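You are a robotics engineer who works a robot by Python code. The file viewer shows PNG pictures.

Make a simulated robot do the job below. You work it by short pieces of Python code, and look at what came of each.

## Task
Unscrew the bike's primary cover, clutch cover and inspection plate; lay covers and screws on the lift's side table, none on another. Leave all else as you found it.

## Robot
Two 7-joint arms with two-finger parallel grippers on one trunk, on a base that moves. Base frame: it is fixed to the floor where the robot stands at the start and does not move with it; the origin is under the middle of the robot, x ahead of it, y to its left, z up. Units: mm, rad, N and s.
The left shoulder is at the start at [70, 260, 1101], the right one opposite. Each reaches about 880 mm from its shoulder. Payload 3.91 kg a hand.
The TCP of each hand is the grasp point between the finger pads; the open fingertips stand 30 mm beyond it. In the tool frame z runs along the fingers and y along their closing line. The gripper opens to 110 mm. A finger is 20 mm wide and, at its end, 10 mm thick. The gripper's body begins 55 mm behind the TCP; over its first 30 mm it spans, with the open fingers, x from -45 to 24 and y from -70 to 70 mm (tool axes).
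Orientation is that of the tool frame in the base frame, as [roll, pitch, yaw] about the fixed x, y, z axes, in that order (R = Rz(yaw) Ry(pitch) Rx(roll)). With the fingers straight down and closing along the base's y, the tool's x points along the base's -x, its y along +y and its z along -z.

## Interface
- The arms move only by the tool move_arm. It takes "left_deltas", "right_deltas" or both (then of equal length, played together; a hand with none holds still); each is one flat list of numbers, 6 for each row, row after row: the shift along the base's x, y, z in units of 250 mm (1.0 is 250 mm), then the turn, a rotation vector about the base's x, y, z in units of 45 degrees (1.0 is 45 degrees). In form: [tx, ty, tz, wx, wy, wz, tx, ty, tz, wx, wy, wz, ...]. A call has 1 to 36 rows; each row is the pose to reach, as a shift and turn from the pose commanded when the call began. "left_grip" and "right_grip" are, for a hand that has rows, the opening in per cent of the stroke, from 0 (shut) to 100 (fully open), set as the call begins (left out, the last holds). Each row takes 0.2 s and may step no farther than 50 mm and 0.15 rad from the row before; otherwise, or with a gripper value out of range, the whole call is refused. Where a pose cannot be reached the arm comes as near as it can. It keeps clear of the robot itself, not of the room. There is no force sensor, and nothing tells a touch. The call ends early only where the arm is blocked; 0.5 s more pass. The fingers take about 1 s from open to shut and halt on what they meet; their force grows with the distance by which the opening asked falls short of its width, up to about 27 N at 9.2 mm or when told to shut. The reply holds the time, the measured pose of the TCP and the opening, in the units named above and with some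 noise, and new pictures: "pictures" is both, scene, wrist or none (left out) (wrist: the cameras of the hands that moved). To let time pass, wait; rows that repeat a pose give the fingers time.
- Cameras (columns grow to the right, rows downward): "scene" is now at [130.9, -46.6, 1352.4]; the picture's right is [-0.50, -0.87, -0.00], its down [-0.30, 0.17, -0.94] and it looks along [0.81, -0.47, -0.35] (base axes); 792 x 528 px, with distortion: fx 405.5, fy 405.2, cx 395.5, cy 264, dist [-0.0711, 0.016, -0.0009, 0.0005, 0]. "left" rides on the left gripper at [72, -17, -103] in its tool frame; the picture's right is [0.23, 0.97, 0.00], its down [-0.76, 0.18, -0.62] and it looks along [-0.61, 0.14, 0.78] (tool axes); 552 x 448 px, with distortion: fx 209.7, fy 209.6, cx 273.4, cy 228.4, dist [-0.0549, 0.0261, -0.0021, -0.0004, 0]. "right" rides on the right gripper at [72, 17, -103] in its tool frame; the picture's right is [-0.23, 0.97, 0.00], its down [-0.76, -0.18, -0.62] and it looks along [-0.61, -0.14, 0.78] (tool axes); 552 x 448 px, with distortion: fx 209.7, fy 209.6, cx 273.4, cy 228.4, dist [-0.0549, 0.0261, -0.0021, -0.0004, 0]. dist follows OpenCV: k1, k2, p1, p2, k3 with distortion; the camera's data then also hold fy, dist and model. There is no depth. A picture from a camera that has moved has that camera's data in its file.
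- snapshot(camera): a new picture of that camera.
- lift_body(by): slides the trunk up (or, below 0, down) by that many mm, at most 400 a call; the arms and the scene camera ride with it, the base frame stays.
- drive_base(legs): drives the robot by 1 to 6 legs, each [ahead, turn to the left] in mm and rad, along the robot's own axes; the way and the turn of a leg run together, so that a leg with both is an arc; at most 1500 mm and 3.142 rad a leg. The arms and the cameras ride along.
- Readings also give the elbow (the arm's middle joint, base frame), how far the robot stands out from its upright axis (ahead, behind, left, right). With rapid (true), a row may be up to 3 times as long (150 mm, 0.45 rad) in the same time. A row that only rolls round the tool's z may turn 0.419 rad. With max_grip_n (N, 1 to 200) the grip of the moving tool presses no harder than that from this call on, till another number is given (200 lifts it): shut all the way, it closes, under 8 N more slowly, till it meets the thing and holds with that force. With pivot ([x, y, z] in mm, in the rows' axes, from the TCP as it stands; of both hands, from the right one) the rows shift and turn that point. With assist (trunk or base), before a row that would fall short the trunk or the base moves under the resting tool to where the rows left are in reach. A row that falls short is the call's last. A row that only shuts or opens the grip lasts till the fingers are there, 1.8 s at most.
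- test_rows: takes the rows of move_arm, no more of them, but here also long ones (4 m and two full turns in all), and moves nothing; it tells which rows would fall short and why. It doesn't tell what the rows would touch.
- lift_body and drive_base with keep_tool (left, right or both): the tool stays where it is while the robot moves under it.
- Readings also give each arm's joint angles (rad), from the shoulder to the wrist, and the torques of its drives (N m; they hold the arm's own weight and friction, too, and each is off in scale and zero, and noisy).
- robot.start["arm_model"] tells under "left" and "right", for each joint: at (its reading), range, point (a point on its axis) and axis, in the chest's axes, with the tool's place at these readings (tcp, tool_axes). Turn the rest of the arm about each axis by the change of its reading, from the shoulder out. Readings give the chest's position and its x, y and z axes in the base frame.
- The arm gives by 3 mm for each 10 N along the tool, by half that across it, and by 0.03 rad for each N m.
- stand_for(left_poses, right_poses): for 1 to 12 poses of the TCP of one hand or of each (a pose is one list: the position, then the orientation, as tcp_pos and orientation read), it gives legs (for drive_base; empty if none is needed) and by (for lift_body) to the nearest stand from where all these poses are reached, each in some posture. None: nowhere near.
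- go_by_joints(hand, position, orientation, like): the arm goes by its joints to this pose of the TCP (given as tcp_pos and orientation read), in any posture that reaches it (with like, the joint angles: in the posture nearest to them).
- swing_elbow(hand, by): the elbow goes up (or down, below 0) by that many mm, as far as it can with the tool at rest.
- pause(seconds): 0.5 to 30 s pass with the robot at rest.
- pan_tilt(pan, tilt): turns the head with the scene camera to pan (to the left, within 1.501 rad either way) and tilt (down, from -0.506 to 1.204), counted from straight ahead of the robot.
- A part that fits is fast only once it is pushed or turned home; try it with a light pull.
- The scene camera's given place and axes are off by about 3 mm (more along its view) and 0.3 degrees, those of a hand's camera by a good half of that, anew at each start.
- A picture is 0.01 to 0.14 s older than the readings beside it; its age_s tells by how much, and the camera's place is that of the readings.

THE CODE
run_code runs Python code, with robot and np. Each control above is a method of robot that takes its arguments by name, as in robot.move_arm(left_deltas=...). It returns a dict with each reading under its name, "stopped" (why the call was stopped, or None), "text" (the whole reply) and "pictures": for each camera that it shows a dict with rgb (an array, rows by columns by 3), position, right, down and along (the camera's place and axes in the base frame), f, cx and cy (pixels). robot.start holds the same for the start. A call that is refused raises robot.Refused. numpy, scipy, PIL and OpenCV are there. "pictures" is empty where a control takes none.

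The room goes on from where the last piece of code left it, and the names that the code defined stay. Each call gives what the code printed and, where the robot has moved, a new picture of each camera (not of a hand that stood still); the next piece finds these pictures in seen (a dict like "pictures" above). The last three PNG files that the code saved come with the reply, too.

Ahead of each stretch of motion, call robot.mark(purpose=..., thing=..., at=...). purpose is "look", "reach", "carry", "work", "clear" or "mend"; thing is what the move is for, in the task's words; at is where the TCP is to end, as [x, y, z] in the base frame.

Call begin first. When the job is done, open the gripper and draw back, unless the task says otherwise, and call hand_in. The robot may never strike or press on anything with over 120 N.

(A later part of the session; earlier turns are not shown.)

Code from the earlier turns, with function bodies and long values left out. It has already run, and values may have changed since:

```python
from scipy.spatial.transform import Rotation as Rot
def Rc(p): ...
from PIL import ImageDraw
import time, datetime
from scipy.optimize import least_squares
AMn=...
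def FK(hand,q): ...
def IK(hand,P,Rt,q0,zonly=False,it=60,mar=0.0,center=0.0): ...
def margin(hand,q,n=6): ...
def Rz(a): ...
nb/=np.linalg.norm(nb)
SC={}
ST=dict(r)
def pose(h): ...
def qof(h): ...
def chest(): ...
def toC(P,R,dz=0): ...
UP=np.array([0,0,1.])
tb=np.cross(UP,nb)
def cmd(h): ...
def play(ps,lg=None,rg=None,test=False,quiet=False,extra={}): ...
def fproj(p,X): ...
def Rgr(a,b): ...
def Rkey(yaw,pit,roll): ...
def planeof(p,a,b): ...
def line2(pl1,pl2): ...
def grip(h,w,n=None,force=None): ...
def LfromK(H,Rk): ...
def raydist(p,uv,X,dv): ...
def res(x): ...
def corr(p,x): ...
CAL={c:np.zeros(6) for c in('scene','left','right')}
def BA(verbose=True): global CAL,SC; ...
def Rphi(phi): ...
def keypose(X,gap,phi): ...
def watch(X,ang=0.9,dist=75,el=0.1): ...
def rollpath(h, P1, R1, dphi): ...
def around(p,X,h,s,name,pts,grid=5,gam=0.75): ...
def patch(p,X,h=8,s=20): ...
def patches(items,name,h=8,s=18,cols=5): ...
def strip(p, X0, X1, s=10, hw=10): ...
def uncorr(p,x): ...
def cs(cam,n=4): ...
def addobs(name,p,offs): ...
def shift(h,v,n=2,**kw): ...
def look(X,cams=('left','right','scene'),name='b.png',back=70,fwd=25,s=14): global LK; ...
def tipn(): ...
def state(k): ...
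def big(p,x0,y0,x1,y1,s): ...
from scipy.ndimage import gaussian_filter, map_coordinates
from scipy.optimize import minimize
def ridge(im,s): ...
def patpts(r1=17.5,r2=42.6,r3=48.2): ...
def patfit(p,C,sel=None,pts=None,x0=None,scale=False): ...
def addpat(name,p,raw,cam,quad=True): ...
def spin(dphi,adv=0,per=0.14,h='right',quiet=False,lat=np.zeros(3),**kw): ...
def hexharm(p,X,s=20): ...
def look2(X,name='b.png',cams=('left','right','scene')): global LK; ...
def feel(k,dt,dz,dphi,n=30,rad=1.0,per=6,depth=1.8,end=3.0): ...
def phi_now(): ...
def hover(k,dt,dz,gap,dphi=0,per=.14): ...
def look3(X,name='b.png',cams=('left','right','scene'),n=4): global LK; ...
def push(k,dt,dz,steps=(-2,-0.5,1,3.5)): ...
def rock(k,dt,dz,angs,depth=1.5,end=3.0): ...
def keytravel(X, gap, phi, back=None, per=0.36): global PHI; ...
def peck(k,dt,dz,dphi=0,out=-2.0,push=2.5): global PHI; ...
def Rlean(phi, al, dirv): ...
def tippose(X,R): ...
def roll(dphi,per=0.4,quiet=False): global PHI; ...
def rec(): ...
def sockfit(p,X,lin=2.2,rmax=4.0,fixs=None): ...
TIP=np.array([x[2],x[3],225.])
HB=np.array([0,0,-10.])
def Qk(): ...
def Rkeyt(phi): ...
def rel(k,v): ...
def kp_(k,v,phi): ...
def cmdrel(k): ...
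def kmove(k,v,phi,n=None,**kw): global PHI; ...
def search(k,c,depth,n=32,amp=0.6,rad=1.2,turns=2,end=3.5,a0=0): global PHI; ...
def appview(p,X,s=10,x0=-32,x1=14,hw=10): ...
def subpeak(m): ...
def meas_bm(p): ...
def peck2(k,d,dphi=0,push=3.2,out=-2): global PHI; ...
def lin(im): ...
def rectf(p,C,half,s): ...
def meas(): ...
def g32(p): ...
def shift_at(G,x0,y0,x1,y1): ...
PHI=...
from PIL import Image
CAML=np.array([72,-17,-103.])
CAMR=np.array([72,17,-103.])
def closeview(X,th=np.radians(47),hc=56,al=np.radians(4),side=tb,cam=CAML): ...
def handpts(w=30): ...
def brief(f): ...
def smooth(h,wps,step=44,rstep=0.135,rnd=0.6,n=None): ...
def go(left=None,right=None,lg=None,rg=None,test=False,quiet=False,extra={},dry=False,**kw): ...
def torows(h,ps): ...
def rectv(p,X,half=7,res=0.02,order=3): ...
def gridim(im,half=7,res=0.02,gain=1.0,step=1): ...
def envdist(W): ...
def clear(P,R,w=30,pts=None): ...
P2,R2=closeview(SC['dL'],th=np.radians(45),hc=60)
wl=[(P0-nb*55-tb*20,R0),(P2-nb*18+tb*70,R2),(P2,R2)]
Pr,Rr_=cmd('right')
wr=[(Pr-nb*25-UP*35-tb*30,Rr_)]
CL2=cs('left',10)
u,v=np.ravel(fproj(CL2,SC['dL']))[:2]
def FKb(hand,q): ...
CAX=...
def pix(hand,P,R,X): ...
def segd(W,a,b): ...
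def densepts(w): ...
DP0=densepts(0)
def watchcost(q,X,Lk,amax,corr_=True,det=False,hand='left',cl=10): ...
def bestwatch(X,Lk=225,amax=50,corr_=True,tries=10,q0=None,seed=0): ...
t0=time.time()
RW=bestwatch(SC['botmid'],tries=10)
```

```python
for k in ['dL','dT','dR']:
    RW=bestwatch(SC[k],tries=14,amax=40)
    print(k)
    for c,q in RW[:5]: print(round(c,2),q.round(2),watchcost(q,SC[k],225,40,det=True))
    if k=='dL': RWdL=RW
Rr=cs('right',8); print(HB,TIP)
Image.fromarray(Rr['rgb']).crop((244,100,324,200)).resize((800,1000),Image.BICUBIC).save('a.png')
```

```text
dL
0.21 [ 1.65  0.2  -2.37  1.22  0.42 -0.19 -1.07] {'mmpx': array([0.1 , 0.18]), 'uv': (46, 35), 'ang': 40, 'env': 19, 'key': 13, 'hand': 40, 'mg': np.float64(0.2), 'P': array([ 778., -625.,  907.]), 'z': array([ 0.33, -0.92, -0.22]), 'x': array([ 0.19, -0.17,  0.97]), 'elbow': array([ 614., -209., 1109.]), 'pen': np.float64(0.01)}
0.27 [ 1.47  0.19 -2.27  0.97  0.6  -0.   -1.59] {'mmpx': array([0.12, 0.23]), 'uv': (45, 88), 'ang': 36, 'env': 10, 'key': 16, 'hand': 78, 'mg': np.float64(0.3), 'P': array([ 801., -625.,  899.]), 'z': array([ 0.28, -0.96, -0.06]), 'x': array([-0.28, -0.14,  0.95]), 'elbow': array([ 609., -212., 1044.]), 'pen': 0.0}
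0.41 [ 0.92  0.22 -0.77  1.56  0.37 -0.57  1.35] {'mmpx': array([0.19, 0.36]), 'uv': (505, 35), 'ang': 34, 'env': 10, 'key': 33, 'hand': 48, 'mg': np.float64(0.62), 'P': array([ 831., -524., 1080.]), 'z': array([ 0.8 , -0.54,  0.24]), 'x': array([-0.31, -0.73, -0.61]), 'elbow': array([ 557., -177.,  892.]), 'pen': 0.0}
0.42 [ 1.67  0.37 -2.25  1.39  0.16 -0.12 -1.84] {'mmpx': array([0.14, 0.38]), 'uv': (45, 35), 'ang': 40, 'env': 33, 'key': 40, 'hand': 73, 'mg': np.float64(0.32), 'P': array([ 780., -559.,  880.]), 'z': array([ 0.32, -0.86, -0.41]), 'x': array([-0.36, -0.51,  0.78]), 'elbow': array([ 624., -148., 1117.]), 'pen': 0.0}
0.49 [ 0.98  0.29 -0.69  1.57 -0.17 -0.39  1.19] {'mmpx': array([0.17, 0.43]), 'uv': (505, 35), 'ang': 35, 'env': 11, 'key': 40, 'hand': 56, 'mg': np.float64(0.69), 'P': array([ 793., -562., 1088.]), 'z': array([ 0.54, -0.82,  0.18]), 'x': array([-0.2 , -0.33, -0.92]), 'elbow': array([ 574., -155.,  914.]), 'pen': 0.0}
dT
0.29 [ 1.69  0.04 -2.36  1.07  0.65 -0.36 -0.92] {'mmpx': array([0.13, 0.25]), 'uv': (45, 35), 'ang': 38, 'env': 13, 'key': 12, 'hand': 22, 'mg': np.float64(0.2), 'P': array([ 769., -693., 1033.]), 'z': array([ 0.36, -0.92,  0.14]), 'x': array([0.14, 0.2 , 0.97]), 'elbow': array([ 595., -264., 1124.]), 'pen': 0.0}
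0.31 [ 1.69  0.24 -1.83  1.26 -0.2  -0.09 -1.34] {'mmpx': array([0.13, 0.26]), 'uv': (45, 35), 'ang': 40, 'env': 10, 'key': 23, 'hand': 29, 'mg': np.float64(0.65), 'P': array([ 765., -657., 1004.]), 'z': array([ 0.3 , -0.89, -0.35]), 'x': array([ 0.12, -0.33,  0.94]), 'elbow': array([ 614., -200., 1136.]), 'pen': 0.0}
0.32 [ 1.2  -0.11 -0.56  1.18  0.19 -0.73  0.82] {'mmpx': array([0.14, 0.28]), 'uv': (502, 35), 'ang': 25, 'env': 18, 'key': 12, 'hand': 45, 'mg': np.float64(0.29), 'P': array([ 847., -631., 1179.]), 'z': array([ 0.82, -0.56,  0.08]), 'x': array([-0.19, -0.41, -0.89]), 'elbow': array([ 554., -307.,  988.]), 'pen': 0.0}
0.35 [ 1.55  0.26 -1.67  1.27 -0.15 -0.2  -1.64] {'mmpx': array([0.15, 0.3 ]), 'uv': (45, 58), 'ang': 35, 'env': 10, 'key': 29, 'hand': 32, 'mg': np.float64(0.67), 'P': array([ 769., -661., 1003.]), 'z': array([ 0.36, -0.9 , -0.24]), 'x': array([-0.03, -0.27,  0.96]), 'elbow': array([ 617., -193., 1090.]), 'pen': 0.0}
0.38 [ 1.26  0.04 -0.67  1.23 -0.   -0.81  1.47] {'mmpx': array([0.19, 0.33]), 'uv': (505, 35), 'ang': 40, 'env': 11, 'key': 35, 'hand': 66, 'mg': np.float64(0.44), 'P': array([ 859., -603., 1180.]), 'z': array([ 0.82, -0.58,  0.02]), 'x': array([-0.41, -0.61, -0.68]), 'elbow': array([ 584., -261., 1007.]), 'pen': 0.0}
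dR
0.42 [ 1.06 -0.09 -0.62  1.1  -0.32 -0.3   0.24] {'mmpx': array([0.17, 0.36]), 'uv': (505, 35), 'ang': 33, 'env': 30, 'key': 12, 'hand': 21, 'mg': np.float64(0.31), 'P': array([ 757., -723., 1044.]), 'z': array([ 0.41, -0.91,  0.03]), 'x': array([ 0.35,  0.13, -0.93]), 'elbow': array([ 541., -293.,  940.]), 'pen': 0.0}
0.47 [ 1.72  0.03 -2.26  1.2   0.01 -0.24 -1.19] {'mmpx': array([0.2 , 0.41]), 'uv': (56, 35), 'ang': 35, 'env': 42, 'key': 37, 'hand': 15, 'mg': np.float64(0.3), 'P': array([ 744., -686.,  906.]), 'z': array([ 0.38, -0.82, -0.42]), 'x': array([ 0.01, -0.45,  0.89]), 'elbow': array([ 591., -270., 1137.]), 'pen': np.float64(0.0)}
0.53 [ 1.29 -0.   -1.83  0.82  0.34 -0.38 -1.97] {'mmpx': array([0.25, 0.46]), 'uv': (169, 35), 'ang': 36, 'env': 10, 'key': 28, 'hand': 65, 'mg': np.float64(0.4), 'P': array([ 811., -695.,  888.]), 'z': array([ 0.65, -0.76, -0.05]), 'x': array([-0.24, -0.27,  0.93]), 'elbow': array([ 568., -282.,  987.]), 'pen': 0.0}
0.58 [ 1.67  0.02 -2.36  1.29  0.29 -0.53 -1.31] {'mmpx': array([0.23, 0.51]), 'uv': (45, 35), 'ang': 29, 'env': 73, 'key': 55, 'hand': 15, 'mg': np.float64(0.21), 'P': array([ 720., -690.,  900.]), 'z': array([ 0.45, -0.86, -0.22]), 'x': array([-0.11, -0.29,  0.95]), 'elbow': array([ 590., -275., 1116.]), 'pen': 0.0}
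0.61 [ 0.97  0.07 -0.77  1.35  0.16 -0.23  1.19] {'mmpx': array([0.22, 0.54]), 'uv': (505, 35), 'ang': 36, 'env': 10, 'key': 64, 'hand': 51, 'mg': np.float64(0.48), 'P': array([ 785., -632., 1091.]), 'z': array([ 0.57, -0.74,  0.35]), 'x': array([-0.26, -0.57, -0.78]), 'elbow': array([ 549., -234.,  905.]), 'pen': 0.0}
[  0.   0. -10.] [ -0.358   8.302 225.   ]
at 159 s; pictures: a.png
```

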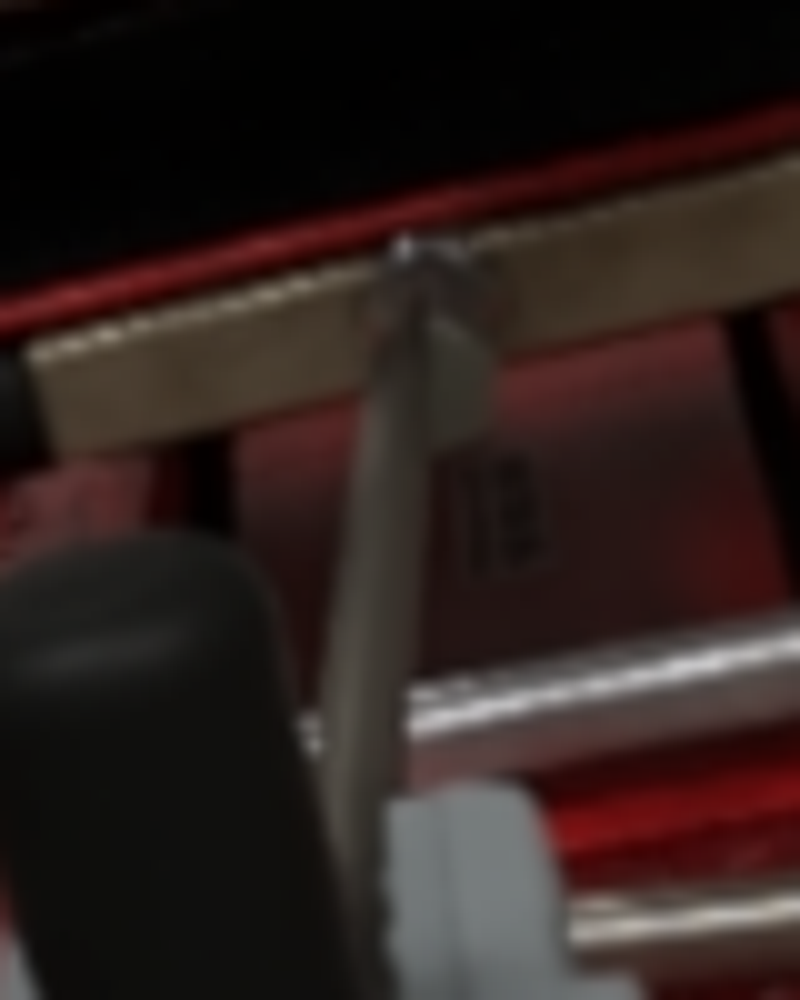

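```python
TIP=np.array([-0.4,16.0,224.6])
def watchcost(q,X,Lk,amax,corr_=True,det=False,hand='left',cl=14,kc=20,um=58,vm=45):
    P,R,pts=FKb(hand,q); W=DP0@R.T+P
    uv=pix(hand,P,R,np.array([X,X+tb,X+UP])); J=(uv[1:]-uv[0]); s=np.linalg.svd(J,compute_uv=False); u,v=uv[0]
    C=P+R@CAML; ang=np.degrees(np.arccos((X-C)@nb/np.linalg.norm(X-C)))
    fa=np.linspace(pts[3],pts[5],8)
    e=min(min(d.min() for d in envdist(W).values()),min(d.min() for d in envdist(fa).values())-60)
    ck=min(segd(W,X,X-nb*Lk).min()-6,segd(fa,X,X-nb*Lk).min()-66)
    ch=min(segd(W,X-nb*(Lk+0),X-nb*(Lk+40)).min()-50,segd(W,X-nb*(Lk+100),X-nb*(Lk+260)).min()-105,segd(fa,X-nb*(Lk+100),X-nb*(Lk+260)).min()-165)
    mg=margin(hand,q,7)
    occ=min(v-160,max(95-abs(u-270),v-210))
    pen=max(0,cl-e)+max(0,ang-amax)+0.3*(max(0,vm-v)+max(0,um-u)+max(0,u-(550-um))+max(0,occ))+100*max(0,0.25-mg)
    if corr_: pen+=max(0,kc-ck)+max(0,25-ch)
    c=1/s[1]+0.3/s[0]+0.05*pen
    if det: return dict(mmpx=(1/s).round(2),uv=(round(u),round(v)),ang=round(ang),env=round(e),key=round(ck),hand=round(ch),mg=round(mg,2),P=P.round(),z=R[:,2].round(2),x=R[:,0].round(2),elbow=pts[3].round(),pen=round(pen,2))
    return c
def polish(q,X,Lk=225,amax=42,it=3):
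    for i in range(it):
        q=minimize(watchcost,q,args=(X,Lk,amax),method='Nelder-Mead',options=dict(maxfev=900,xatol=1e-3,fatol=1e-4,initial_simplex=np.r_[[q],q+0.05*np.eye(7)])).x
    return q
qw=polish(RWdL[0][1],SC['dL']); print(qw.round(2),watchcost(qw,SC['dL'],225,42,det=True))
PW,RWm,_=FKb('left',qw)
P0,R0=cmd('left'); Pr,Rr_=cmd('right')
print(PHI,phi_now())
PHI=0.3
Pk,Rk_=kp_('dL',[-25,0,0],PHI); print(Pk.round())
Rh=Rot.from_matrix([R0,RWm]).mean().as_matrix()
wl=[(P0-nb*20,R0),((P0+PW)/2-nb*25,Rh),(PW-nb*10,RWm),(PW,RWm)]
wr1=[(Pr-tb*120-nb*60+UP*0,Rr_),(Pr-tb*150-nb*70+UP*60,Rr_),(Pk-tb*100-nb*70+UP*15,Rk_)]
ps=go(left=wl,right=wr1,dry=True)
for (P,R),(Q,S) in list(zip(ps['left'],ps['right'])):
    W=DP0@R.T+P
    kk=Q+S@TIP; sh=np.r_[np.linspace(Q,kk,20),handpts(16)@S.T+Q]
    print(P.round(),clear(P,R),kk.round(),np.linalg.norm(W[:,None]-sh[None],axis=2).min().round())
r=go(left=wl,right=wr1,test=True)
```

```text
[ 1.59  0.23 -2.31  1.21  0.51 -0.16 -1.19] {'mmpx': array([0.13, 0.22]), 'uv': (58, 45), 'ang': 41, 'env': 23, 'key': 20, 'hand': 38, 'mg': np.float64(0.25), 'P': array([ 775., -624.,  911.]), 'z': array([ 0.31, -0.94, -0.13]), 'x': array([ 0.13, -0.1 ,  0.99]), 'elbow': array([ 616., -200., 1086.]), 'pen': 0.0}
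-0.5403534181087781 0.009381473460776021
[ 577. -591.  976.]
[ 776. -643.  990.] (27.0, 'derby') [ 777. -583.  886.] 32.0
[ 772. -642.  985.] (29.1, 'derby') [ 769. -602.  886.] 19.0
[ 770. -641.  979.] (29.8, 'derby') [ 762. -621.  886.] 10.0
[ 768. -640.  972.] (30.7, 'derby') [ 754. -641.  886.] 30.0
[ 765. -638.  966.] (31.9, 'derby') [ 747. -661.  886.] 56.0
[ 763. -637.  960.] (33.4, 'derby') [ 739. -681.  890.] 71.0
[ 761. -635.  953.] (34.9, 'derby') [ 735. -696.  901.] 67.0
[ 761. -634.  946.] (34.5, 'derby') [ 732. -707.  920.] 58.0
[ 761. -632.  940.] (33.7, 'derby') [ 730. -714.  938.] 59.0
[ 762. -630.  933.] (33.2, 'derby') [ 731. -712.  952.] 63.0
[ 763. -629.  927.] (33.3, 'derby') [ 733. -704.  963.] 62.0
[ 764. -627.  921.] (31.1, 'derby') [ 736. -694.  972.] 63.0
[ 764. -626.  916.] (27.0, 'derby') [ 739. -685.  982.] 70.0
[ 775. -624.  911.] (23.0, 'derby') [ 741. -676.  991.] 83.0
every row is in reach
at 159 s; pictures: scene
```

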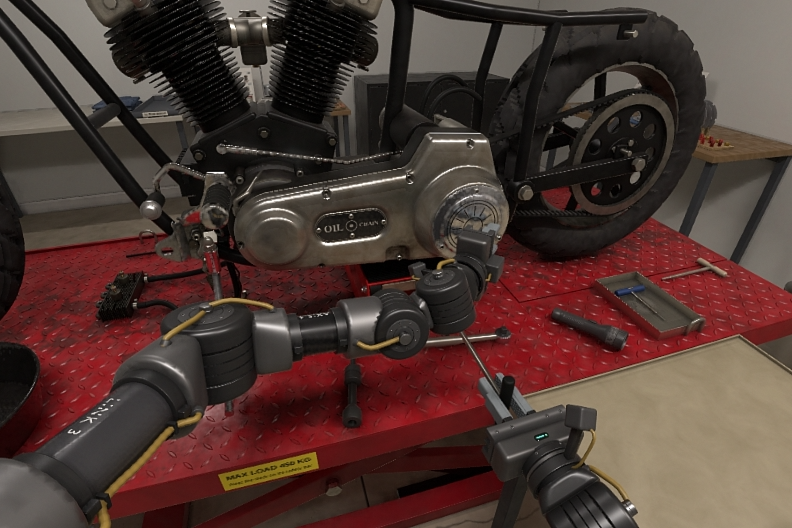

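```python
PHI=1.2
Pk,Rk_=kp_('dL',[-25,0,0],PHI)
Rmid=Rot.from_matrix([Rr_,Rk_]).mean().as_matrix()
wr1=[(Pr-tb*120-nb*60+UP*0,Rr_),(Pr-tb*150-nb*65+UP*65,Rmid),(Pk-tb*90-nb*55+UP*15,Rk_),(Pk-nb*20+UP*5,Rk_),(Pk,Rk_)]
pr_=smooth('right',wr1,n=24); pl_=smooth('left',wl,n=14)
pl_=[(P0,R0)]*3+pl_+[pl_[-1]]*7
ps={'left':pl_,'right':pr_}
mins=[]
for (P,R),(Q,S) in list(zip(ps['left'],ps['right'])):
    W=DP0@R.T+P
    kk=Q+S@TIP; sh=np.r_[np.linspace(Q,kk,40),handpts(16)@S.T+Q]
    mins.append(np.linalg.norm(W[:,None]-sh[None],axis=2).min().round())
print(mins)
r=play(ps,test=True)
if 'short' not in r['text'] and min(mins)>18:
    robot.mark(purpose='reach',thing='clutch cover screw with the 5 mm key',at=[float(x) for x in Pk])
    play(ps,lg=0)
    print(ST['right_elbow'],ST['left_elbow'])
    CL3=cs('left',10)
    Image.fromarray(CL3['rgb']).resize((1104,896),Image.LANCZOS).save('a.png')
    gridim(rectv(CL3,SC['dL']),gain=1.3).save('b.png')
```

```text
[np.float64(36.0), np.float64(36.0), np.float64(36.0), np.float64(37.0), np.float64(53.0), np.float64(71.0), np.float64(80.0), np.float64(73.0), np.float64(65.0), np.float64(56.0), np.float64(54.0), np.float64(57.0), np.float64(60.0), np.float64(58.0), np.float64(57.0), np.float64(61.0), np.float64(70.0), np.float64(72.0), np.float64(73.0), np.float64(68.0), np.float64(50.0), np.float64(37.0), np.float64(33.0), np.float64(26.0)]
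every row is in reach
left t 164.6 pos [ 775.9 -622.8  911.3] err [ 1.3  0.9 -0.2] rot err [-0.001 -0.     0.002] w 0.0 q [ 1.52  0.27 -2.15  1.21  0.42 -0.12 -1.31]
right t 164.6 pos [ 577.2 -590.3  976.5] err [-0.1  0.8 -0. ] rot err [ 0.    -0.004 -0.004] w 15.9 q [ 1.2   0.51 -1.89  2.2   1.18 -0.84 -1.43]
[283.0, -862.0, 968.7] [620.2, -187.5, 1065.2]
at 165 s; pictures: scene, right, left, a.png, b.png
```

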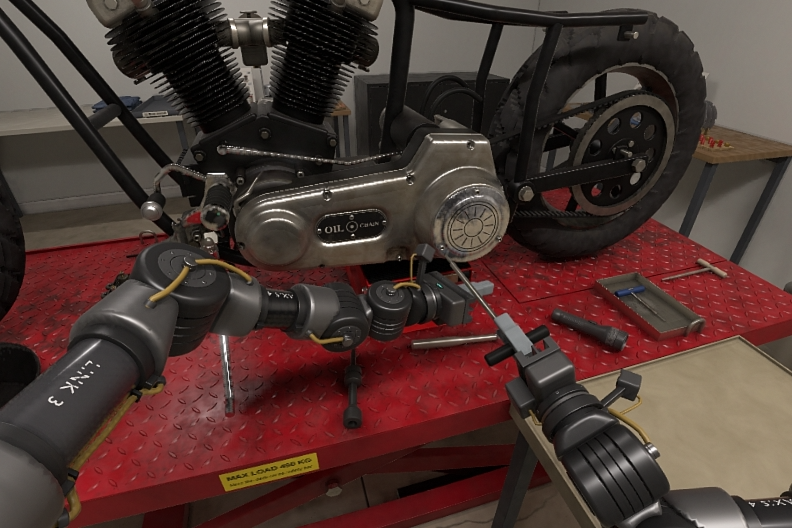

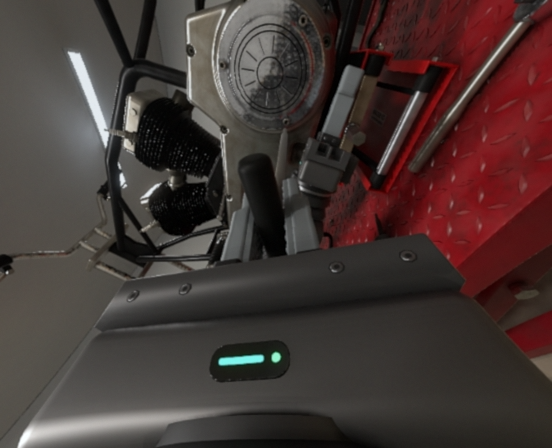

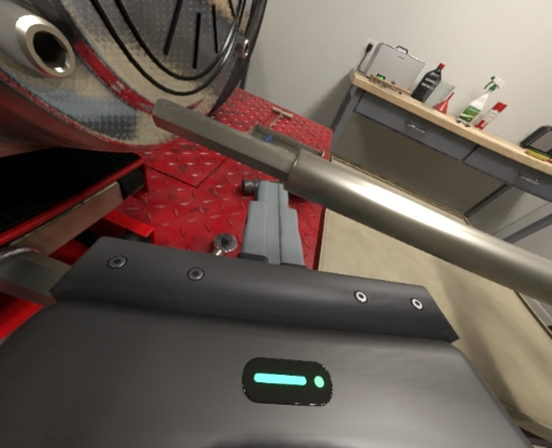

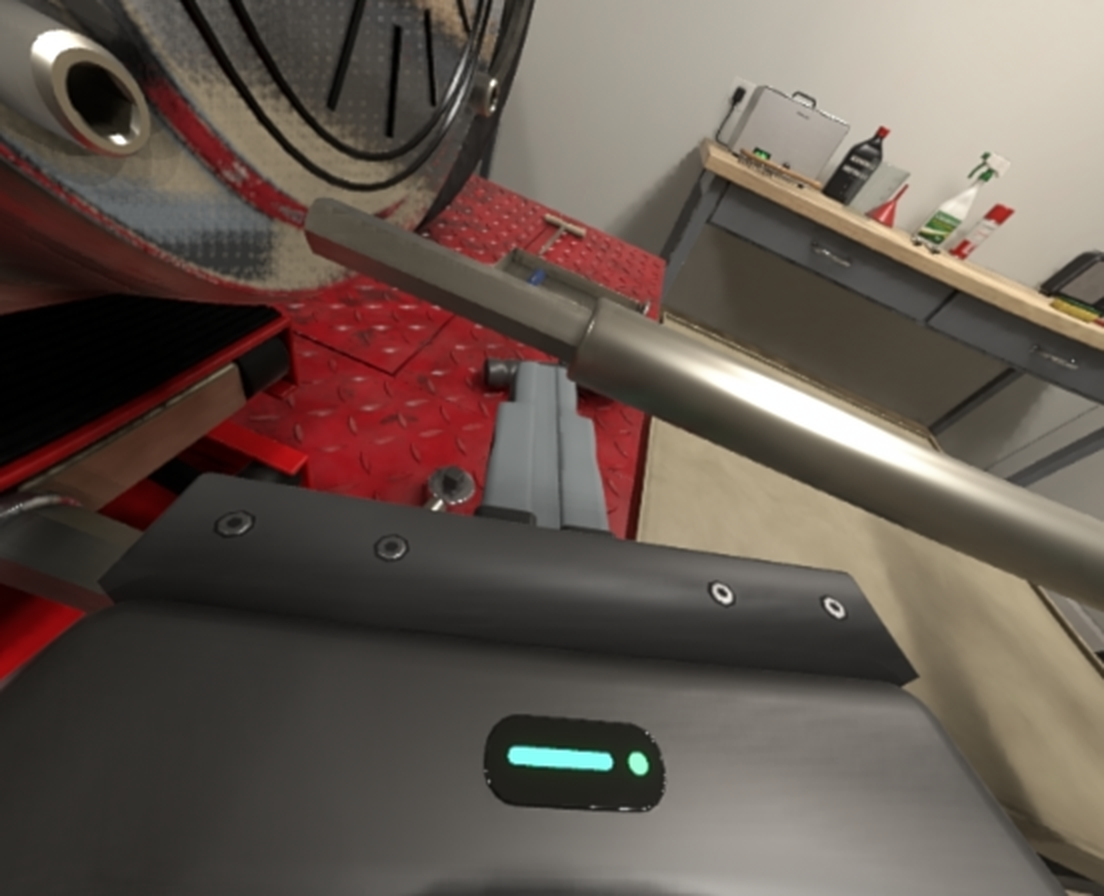

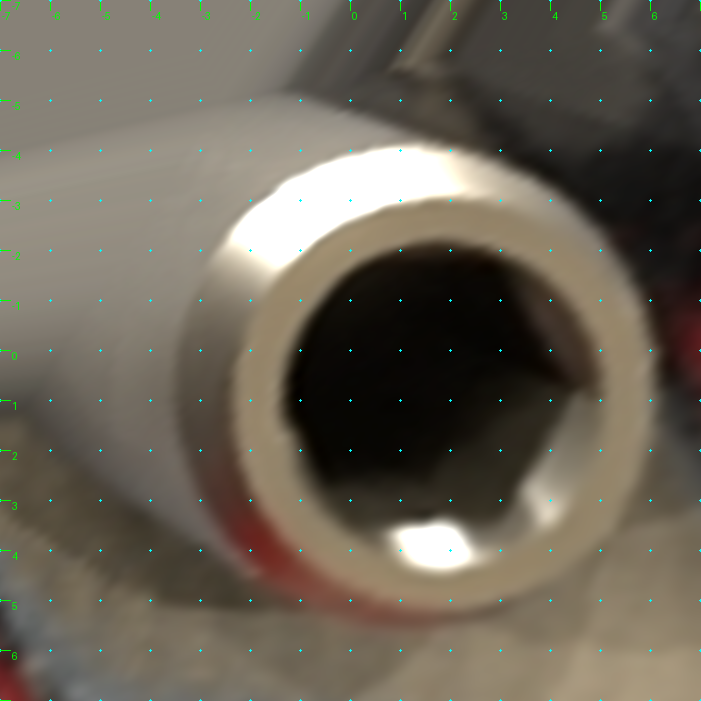

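```python
def keywire(T,Rk,psi,af=5.0,Lh=28,rs=4,ch=0.4):
    rc=af/np.sqrt(3); a=psi+np.arange(7)*np.pi/3; lines=[]
    hx=lambda r,z:np.c_[r*np.cos(a),r*np.sin(a),np.full(7,z)]
    lines+=[hx(rc-ch,0),hx(rc,-ch),hx(rc,-Lh)]
    for i in range(6): lines.append(np.array([hx(rc,-ch)[i],hx(rc,-Lh)[i]]))
    b=np.linspace(0,2*np.pi,25)
    for z in(-Lh-0.8,-Lh-20,-Lh-40): lines.append(np.c_[rs*np.cos(b),rs*np.sin(b),np.full(25,z)])
    return [l@Rk.T+T for l in lines]
def circ(X,r,dn=0):
    b=np.linspace(0,2*np.pi,41); return X+dn*nb+r*np.cos(b)[:,None]*tb+r*np.sin(b)[:,None]*UP
def overlay(p,lines,box,sc=5,gain=1.2,col=(0,255,0)):
    I=Image.fromarray(np.clip(p['rgb']*gain,0,255).astype(np.uint8)).crop(box).resize(((box[2]-box[0])*sc,(box[3]-box[1])*sc),Image.BICUBIC); d=ImageDraw.Draw(I)
    for l in lines:
        l=np.concatenate([np.linspace(l[i],l[i+1],6) for i in range(len(l)-1)])
        uv=(fproj(p,l)+0.5-np.array(box[:2]))*sc; d.line([tuple(x) for x in uv],fill=col)
    return I
Pq,Rq=pose('right'); T0=Pq+Rq@TIP; Rk0_=Rq@Qk()
print(T0, (T0-SC['dL'])@np.c_[nb,tb,UP])
overlay(CL3,keywire(T0,Rk0_,0),(130,70,400,250),6).save('a.png')
overlay(CL3,[],(130,70,400,250),6).save('b.png')
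overlay(CL3,[],(135,85,215,145),14).save('c.png')
```

```text
[ 801.416 -569.6    976.707] [-25.009  -0.148   0.842]
at 165 s; pictures: a.png, b.png, c.png
```

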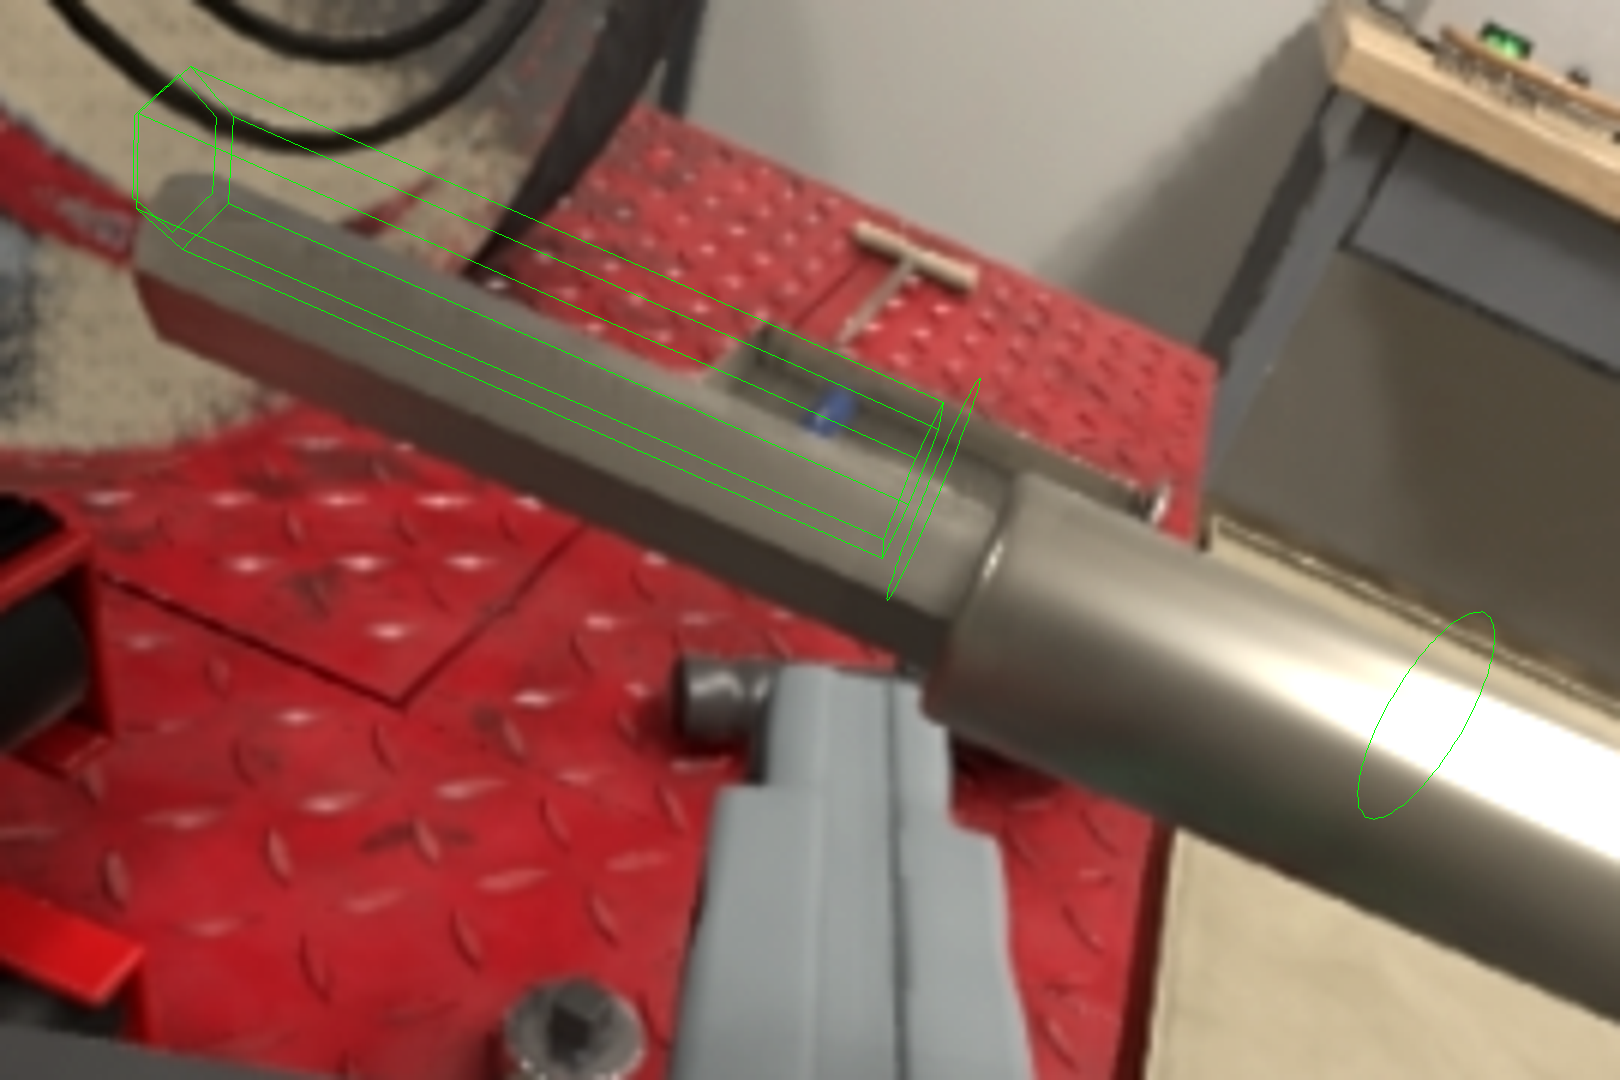

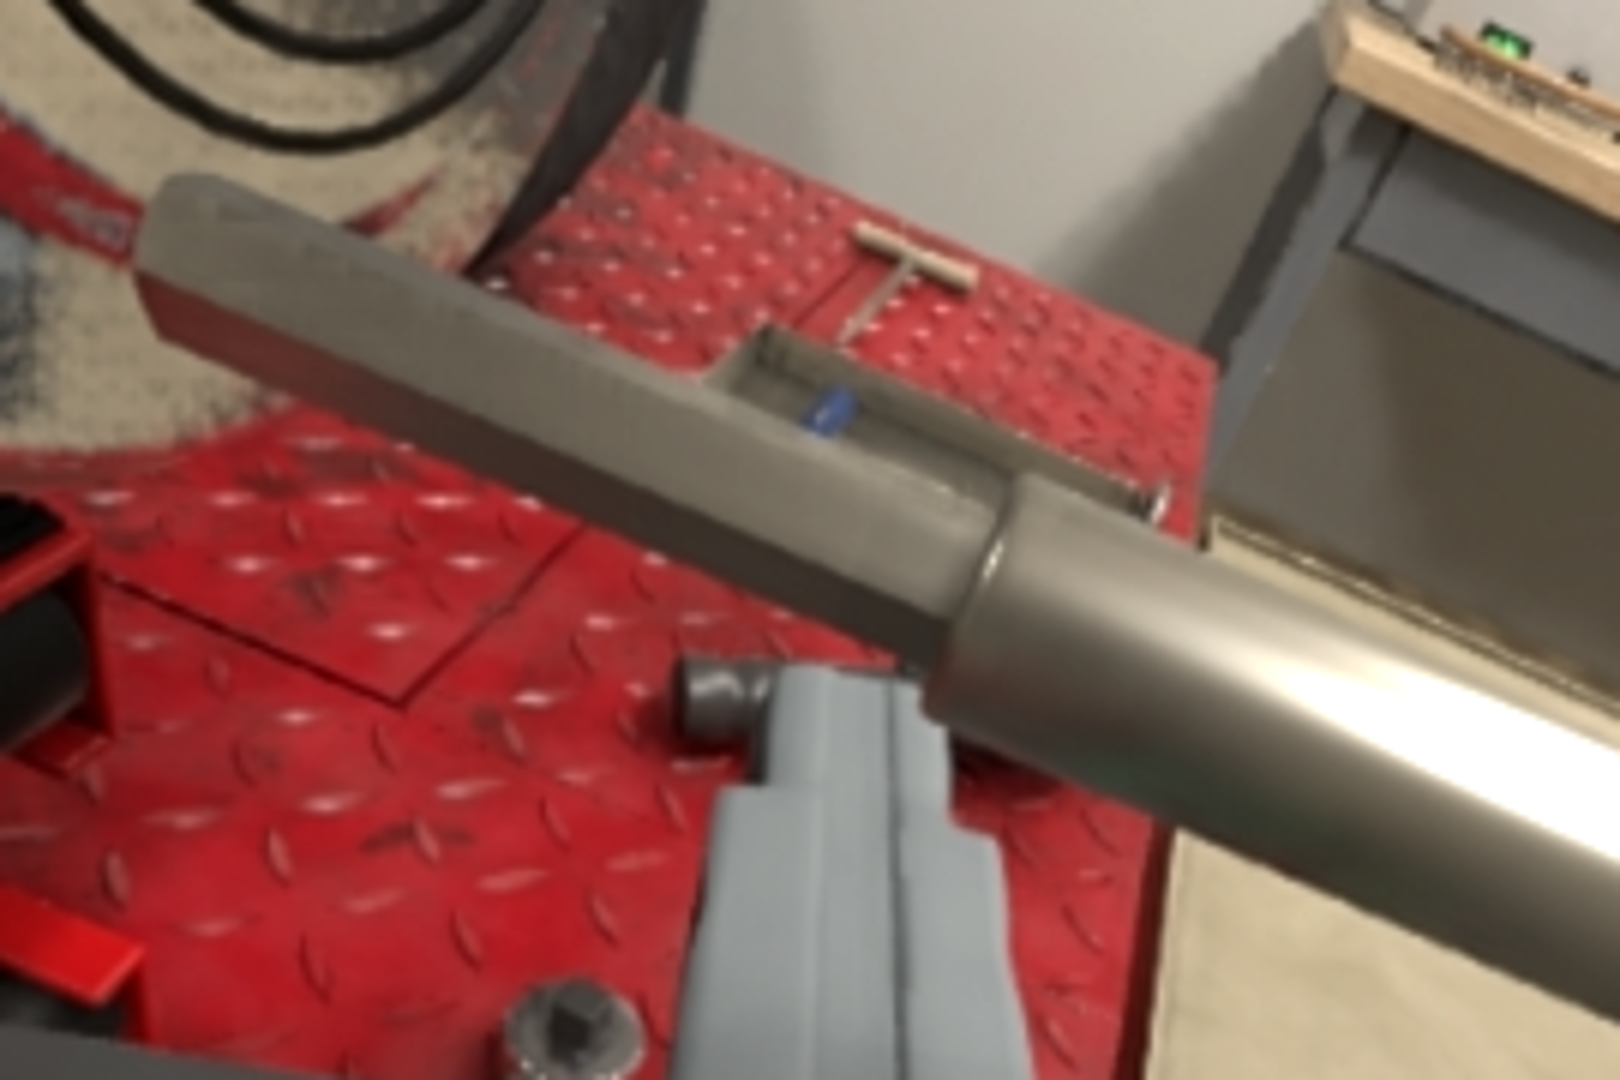

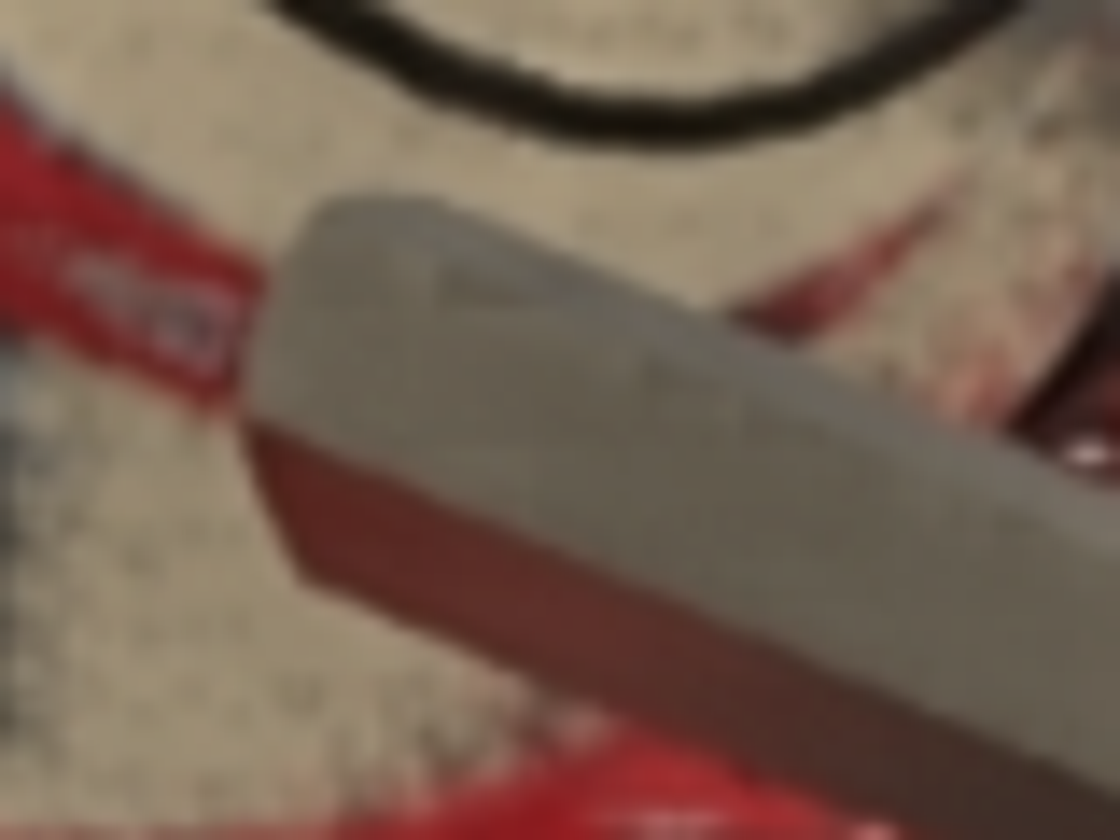

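```python
def lin_img(p): return (p['rgb'].astype(float)/255)**2.2
def samp(im,uv,order=1): return np.stack([map_coordinates(im[...,c],[uv[:,1],uv[:,0]],order=order,mode='nearest') for c in range(3)],-1)
def edgefit(p,segfun,x0,scale,rad=(3,2,1.2,1.2),prior=None,verbose=False):
    """segfun(x)-> list of (N,3) polylines' sample points with tangents; iteratively snap to colour edges"""
    im=gaussian_filter(lin_img(p)**(1/1.5),(0.5,0.5,0)); x=np.array(x0,float)
    for r in rad:
        W,Tn=segfun(x); uv=fproj(p,W); d=fproj(p,W+0.05*Tn)-uv; d/=np.linalg.norm(d,axis=1)[:,None]; nn=np.c_[-d[:,1],d[:,0]]
        ss=np.arange(-r,r+0.01,0.1)
        Q=uv[:,None]+ss[None,:,None]*nn[:,None]
        g=np.linalg.norm(samp(im,(Q+0.5*nn[:,None]).reshape(-1,2),3)-samp(im,(Q-0.5*nn[:,None]).reshape(-1,2),3),axis=1).reshape(len(W),-1)
        j=g.argmax(1); ok=(j>0)&(j<len(ss)-1)&(uv[:,0]>2)&(uv[:,1]>2); tg=uv+ss[j][:,None]*nn; w=np.minimum(g.max(1)/0.06,1)*ok
        def f(y):
            res=w*((fproj(p,segfun(y)[0])-tg)*nn).sum(1)
            return res if prior is None else np.r_[res,prior(y)]
        sol=least_squares(f,x,x_scale=scale,loss='soft_l1',f_scale=0.3); x=sol.x
    return x,np.sqrt(np.mean(sol.fun**2)),ok.mean()
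def keysegs(p,Rk,af=5.0,Lh=26,rs=None):
    C=np.array(p['position'])
    def mk(x0):
        T=x0[:3]; psi=x0[3]; c=(C-T)@Rk; a=psi+np.arange(6)*np.pi/3+np.pi/6
        vis=(np.cos(a)*c[0]+np.sin(a)*c[1])>af/2
        return vis
    def seg(x,vis):
        T=x[:3]; psi=x[3]; rc=af/np.sqrt(3); a=psi+np.arange(7)*np.pi/3; V_=np.c_[rc*np.cos(a),rc*np.sin(a),np.zeros(7)]
        W=[];Tn=[]
        for i in range(6):
            if vis[i]:
                for s in np.linspace(0.15,0.85,7): W.append(V_[i]+(V_[i+1]-V_[i])*s); Tn.append((V_[i+1]-V_[i])/rc)
            if vis[i] or vis[i-1]:
                for z in np.linspace(0.8,Lh,22): W.append(V_[i]-[0,0,z]); Tn.append([0,0,1.])
        R_=Rk if len(x)==4 else Rk@Rot.from_rotvec([x[4],x[5],0]).as_matrix()
        return np.array(W)@R_.T+T,np.array(Tn)@R_.T
    return mk,seg
obs=(np.array([[410,195],[318,210],[240,415],[303,578.]])/14+[135,85])-0.5
best=None
for j0 in range(6):
  for sg in(1,-1):
    def f(x):
        a=x[3]+sg*(np.arange(4)+j0)*np.pi/3; V_=np.c_[2.887*np.cos(a),2.887*np.sin(a),np.zeros(4)]
        return np.r_[(fproj(CL3,V_@Rk0_.T+x[:3])-obs).ravel(),(x[:3]-T0)*0.05]
    s=least_squares(f,np.r_[T0,0])
    if best is None or s.cost<best.cost: best=s
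x0=best.x.copy(); x0[3]%=np.pi/3; print(x0,best.cost)
mk,seg=keysegs(CL3,Rk0_); vis=mk(x0)
x,e,ok=edgefit(CL3,lambda y:seg(y,vis),np.r_[x0,0,0],[1,1,1,.1,.02,.02],prior=lambda y:np.r_[y[4:]*100])
print(x,e,ok,np.degrees(x[3]),'rel',(x[:3]-SC['dL'])@np.c_[nb,tb,UP],'tool',(x[:3]-Pq)@Rq)
Rk1_=Rk0_@Rot.from_rotvec([x[4],x[5],0]).as_matrix()
overlay(CL3,keywire(x[:3],Rk1_,x[3],ch=0,Lh=30),(130,70,400,250),6).save('a.png')
# socket
def socksegs(x,r):
    b=np.linspace(0,2*np.pi,48,endpoint=False); X=SC['dL']+x[0]*tb+x[1]*UP
    e=np.cos(b)[:,None]*tb+np.sin(b)[:,None]*UP; t=-np.sin(b)[:,None]*tb+np.cos(b)[:,None]*UP
    return X+x[2]*e,t
xs,e,ok=edgefit(CL3,lambda y:socksegs(y,0),[-1.85,-1.05,3.2],[1,1,1],rad=(2,1.5,1)); print(xs,e,ok)
xs2,e,ok=edgefit(CL3,lambda y:socksegs(y,0),[-1.85,-1.05,4.15],[1,1,1],rad=(1.5,1,1)); print(xs2,e,ok)
XS=SC['dL']+xs[0]*tb+xs[1]*UP
a=np.arange(7)*np.pi/3
overlay(CL3,[circ(XS,xs[2]),circ(XS,xs2[2]),circ(XS,5,0.85),XS+0.3*nb+2.9*np.cos(a)[:,None]*tb+2.9*np.sin(a)[:,None]*UP],(0,0,100,90),11,gain=1.5).save('b.png')
```

```text
[ 800.025 -568.313  974.199    0.457] 1.9217046384734715
[ 798.256 -566.261  975.282    0.511   -0.005   -0.006] 0.2226656570664639 0.944954128440367 29.261383392276986 rel [-27.83    3.482  -0.583] tool [ -4.281  15.813 221.759]
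[-1.854 -1.038  3.217] 0.24111764289803805 0.9166666666666666
[-1.852 -1.066  4.149] 0.25530062262211195 0.8958333333333334
at 165 s; pictures: a.png, b.png
```

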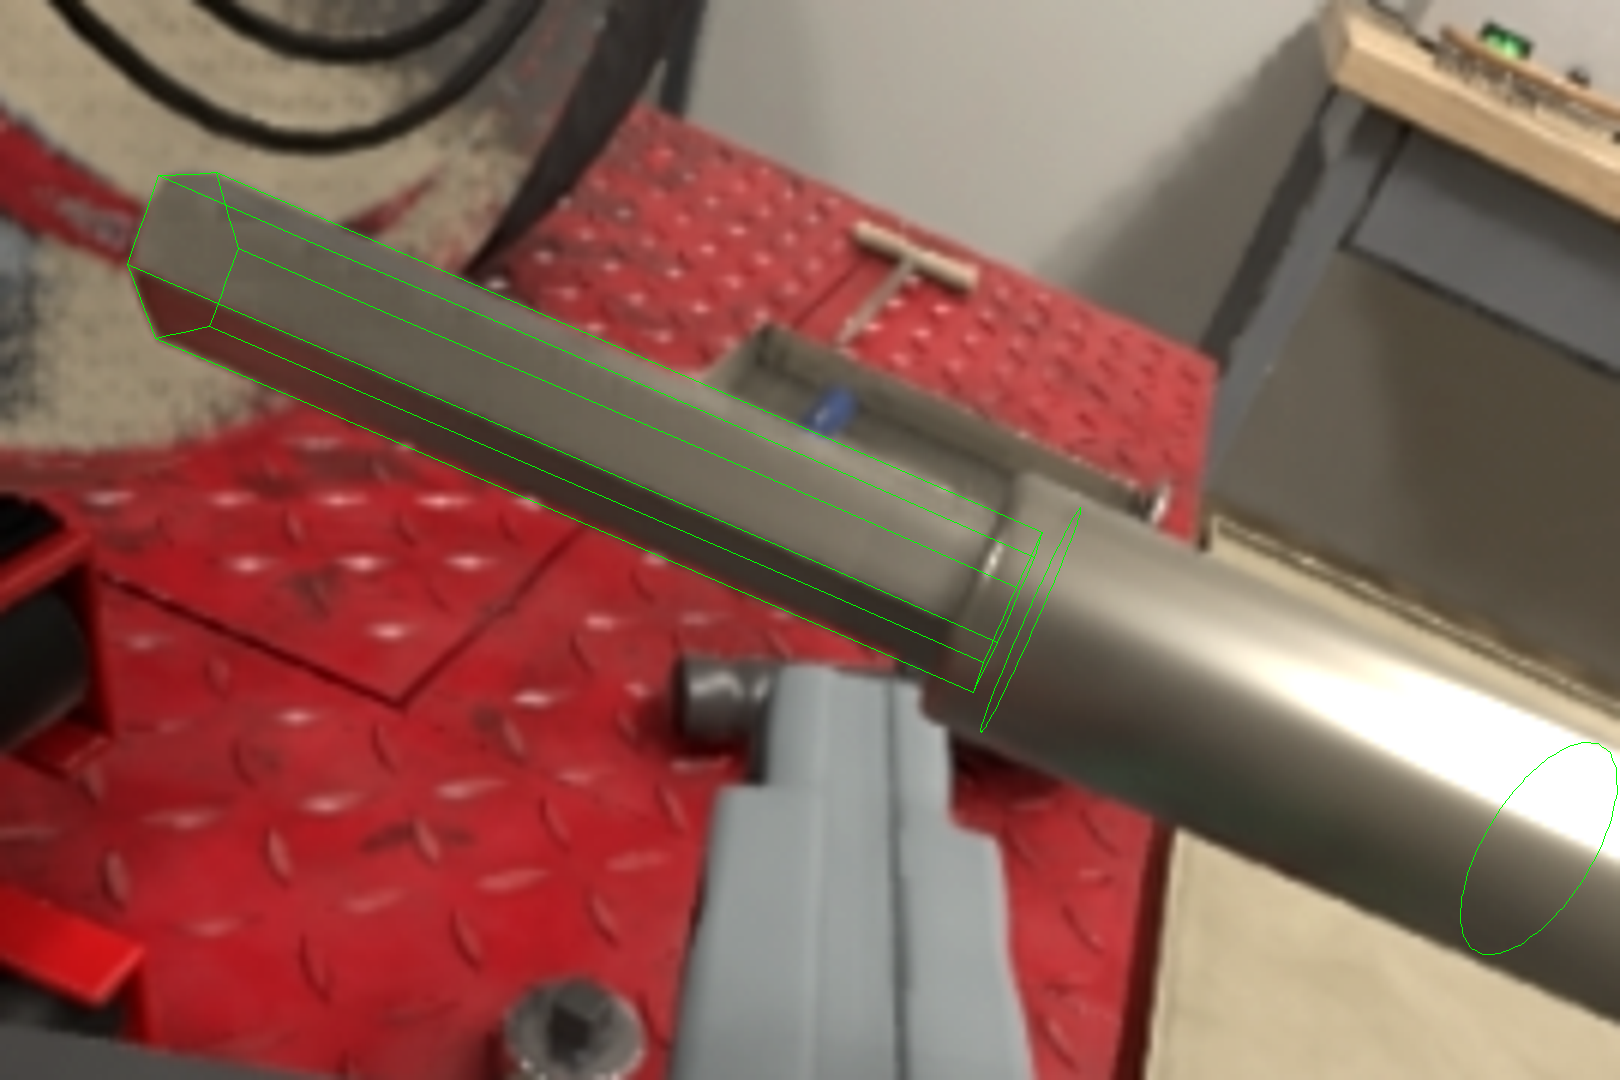

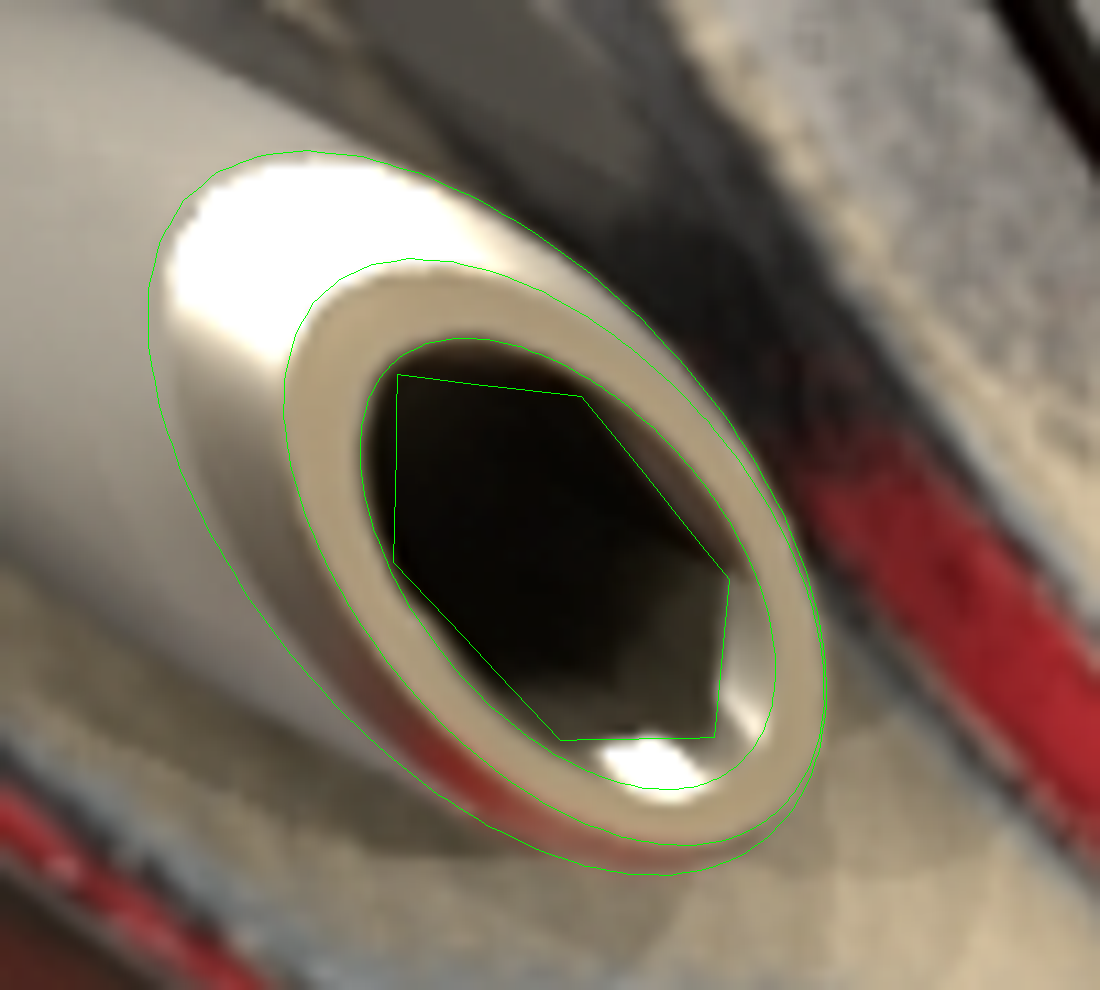

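```python
def fitkey(p,T0,Rk,psi=np.pi/6,af=5.0,Lh=24,rad=(4,3,2,1.2,1.2),free=True):
    mk,seg=keysegs(p,Rk,af=af,Lh=Lh); x0=np.r_[T0,psi,0,0]; vis=mk(x0)
    x,e,ok=edgefit(p,lambda y:seg(y,vis),x0,[1,1,1,.1,.02,.02],rad=rad,prior=lambda y:np.r_[y[4:]*100])
    return x,e,ok
NTZ=np.c_[nb,tb,UP]
x1=x.copy(); Pq1,Rq1=pose('right')
Pc_,Rc__=cmd('right')
robot.mark(purpose='reach',thing='clutch cover screw with the 5 mm key',at=[float(v) for v in Pc_+nb*18])
go(right=[(Pc_+nb*18,Rc__)],n=3)
CL4=cs('left',10); Pq2,Rq2=pose('right')
print('tip moved by readings',((Pq2+Rq2@TIP)-(Pq1+Rq1@TIP))@NTZ, 'cam moved',np.array(CL4['position'])-CL3['position'])
overlay(CL4,keywire(x1[:3]+nb*18,Rk1_,x1[3],ch=0,Lh=28.3),(0,0,270,180),6).save('a.png')
```

```text
right t 165.5 pos [ 593.7 -588.6  976.2] err [-1.5  0.7 -0.3] rot err [-0.001 -0.004 -0.003] w 15.9 q [ 1.23  0.5  -1.89  2.14  1.11 -0.85 -1.33]
tip moved by readings [16.588  0.316 -0.301] cam moved [ 0.3  0.1 -0.2]
at 165 s; pictures: scene, right, a.png
```

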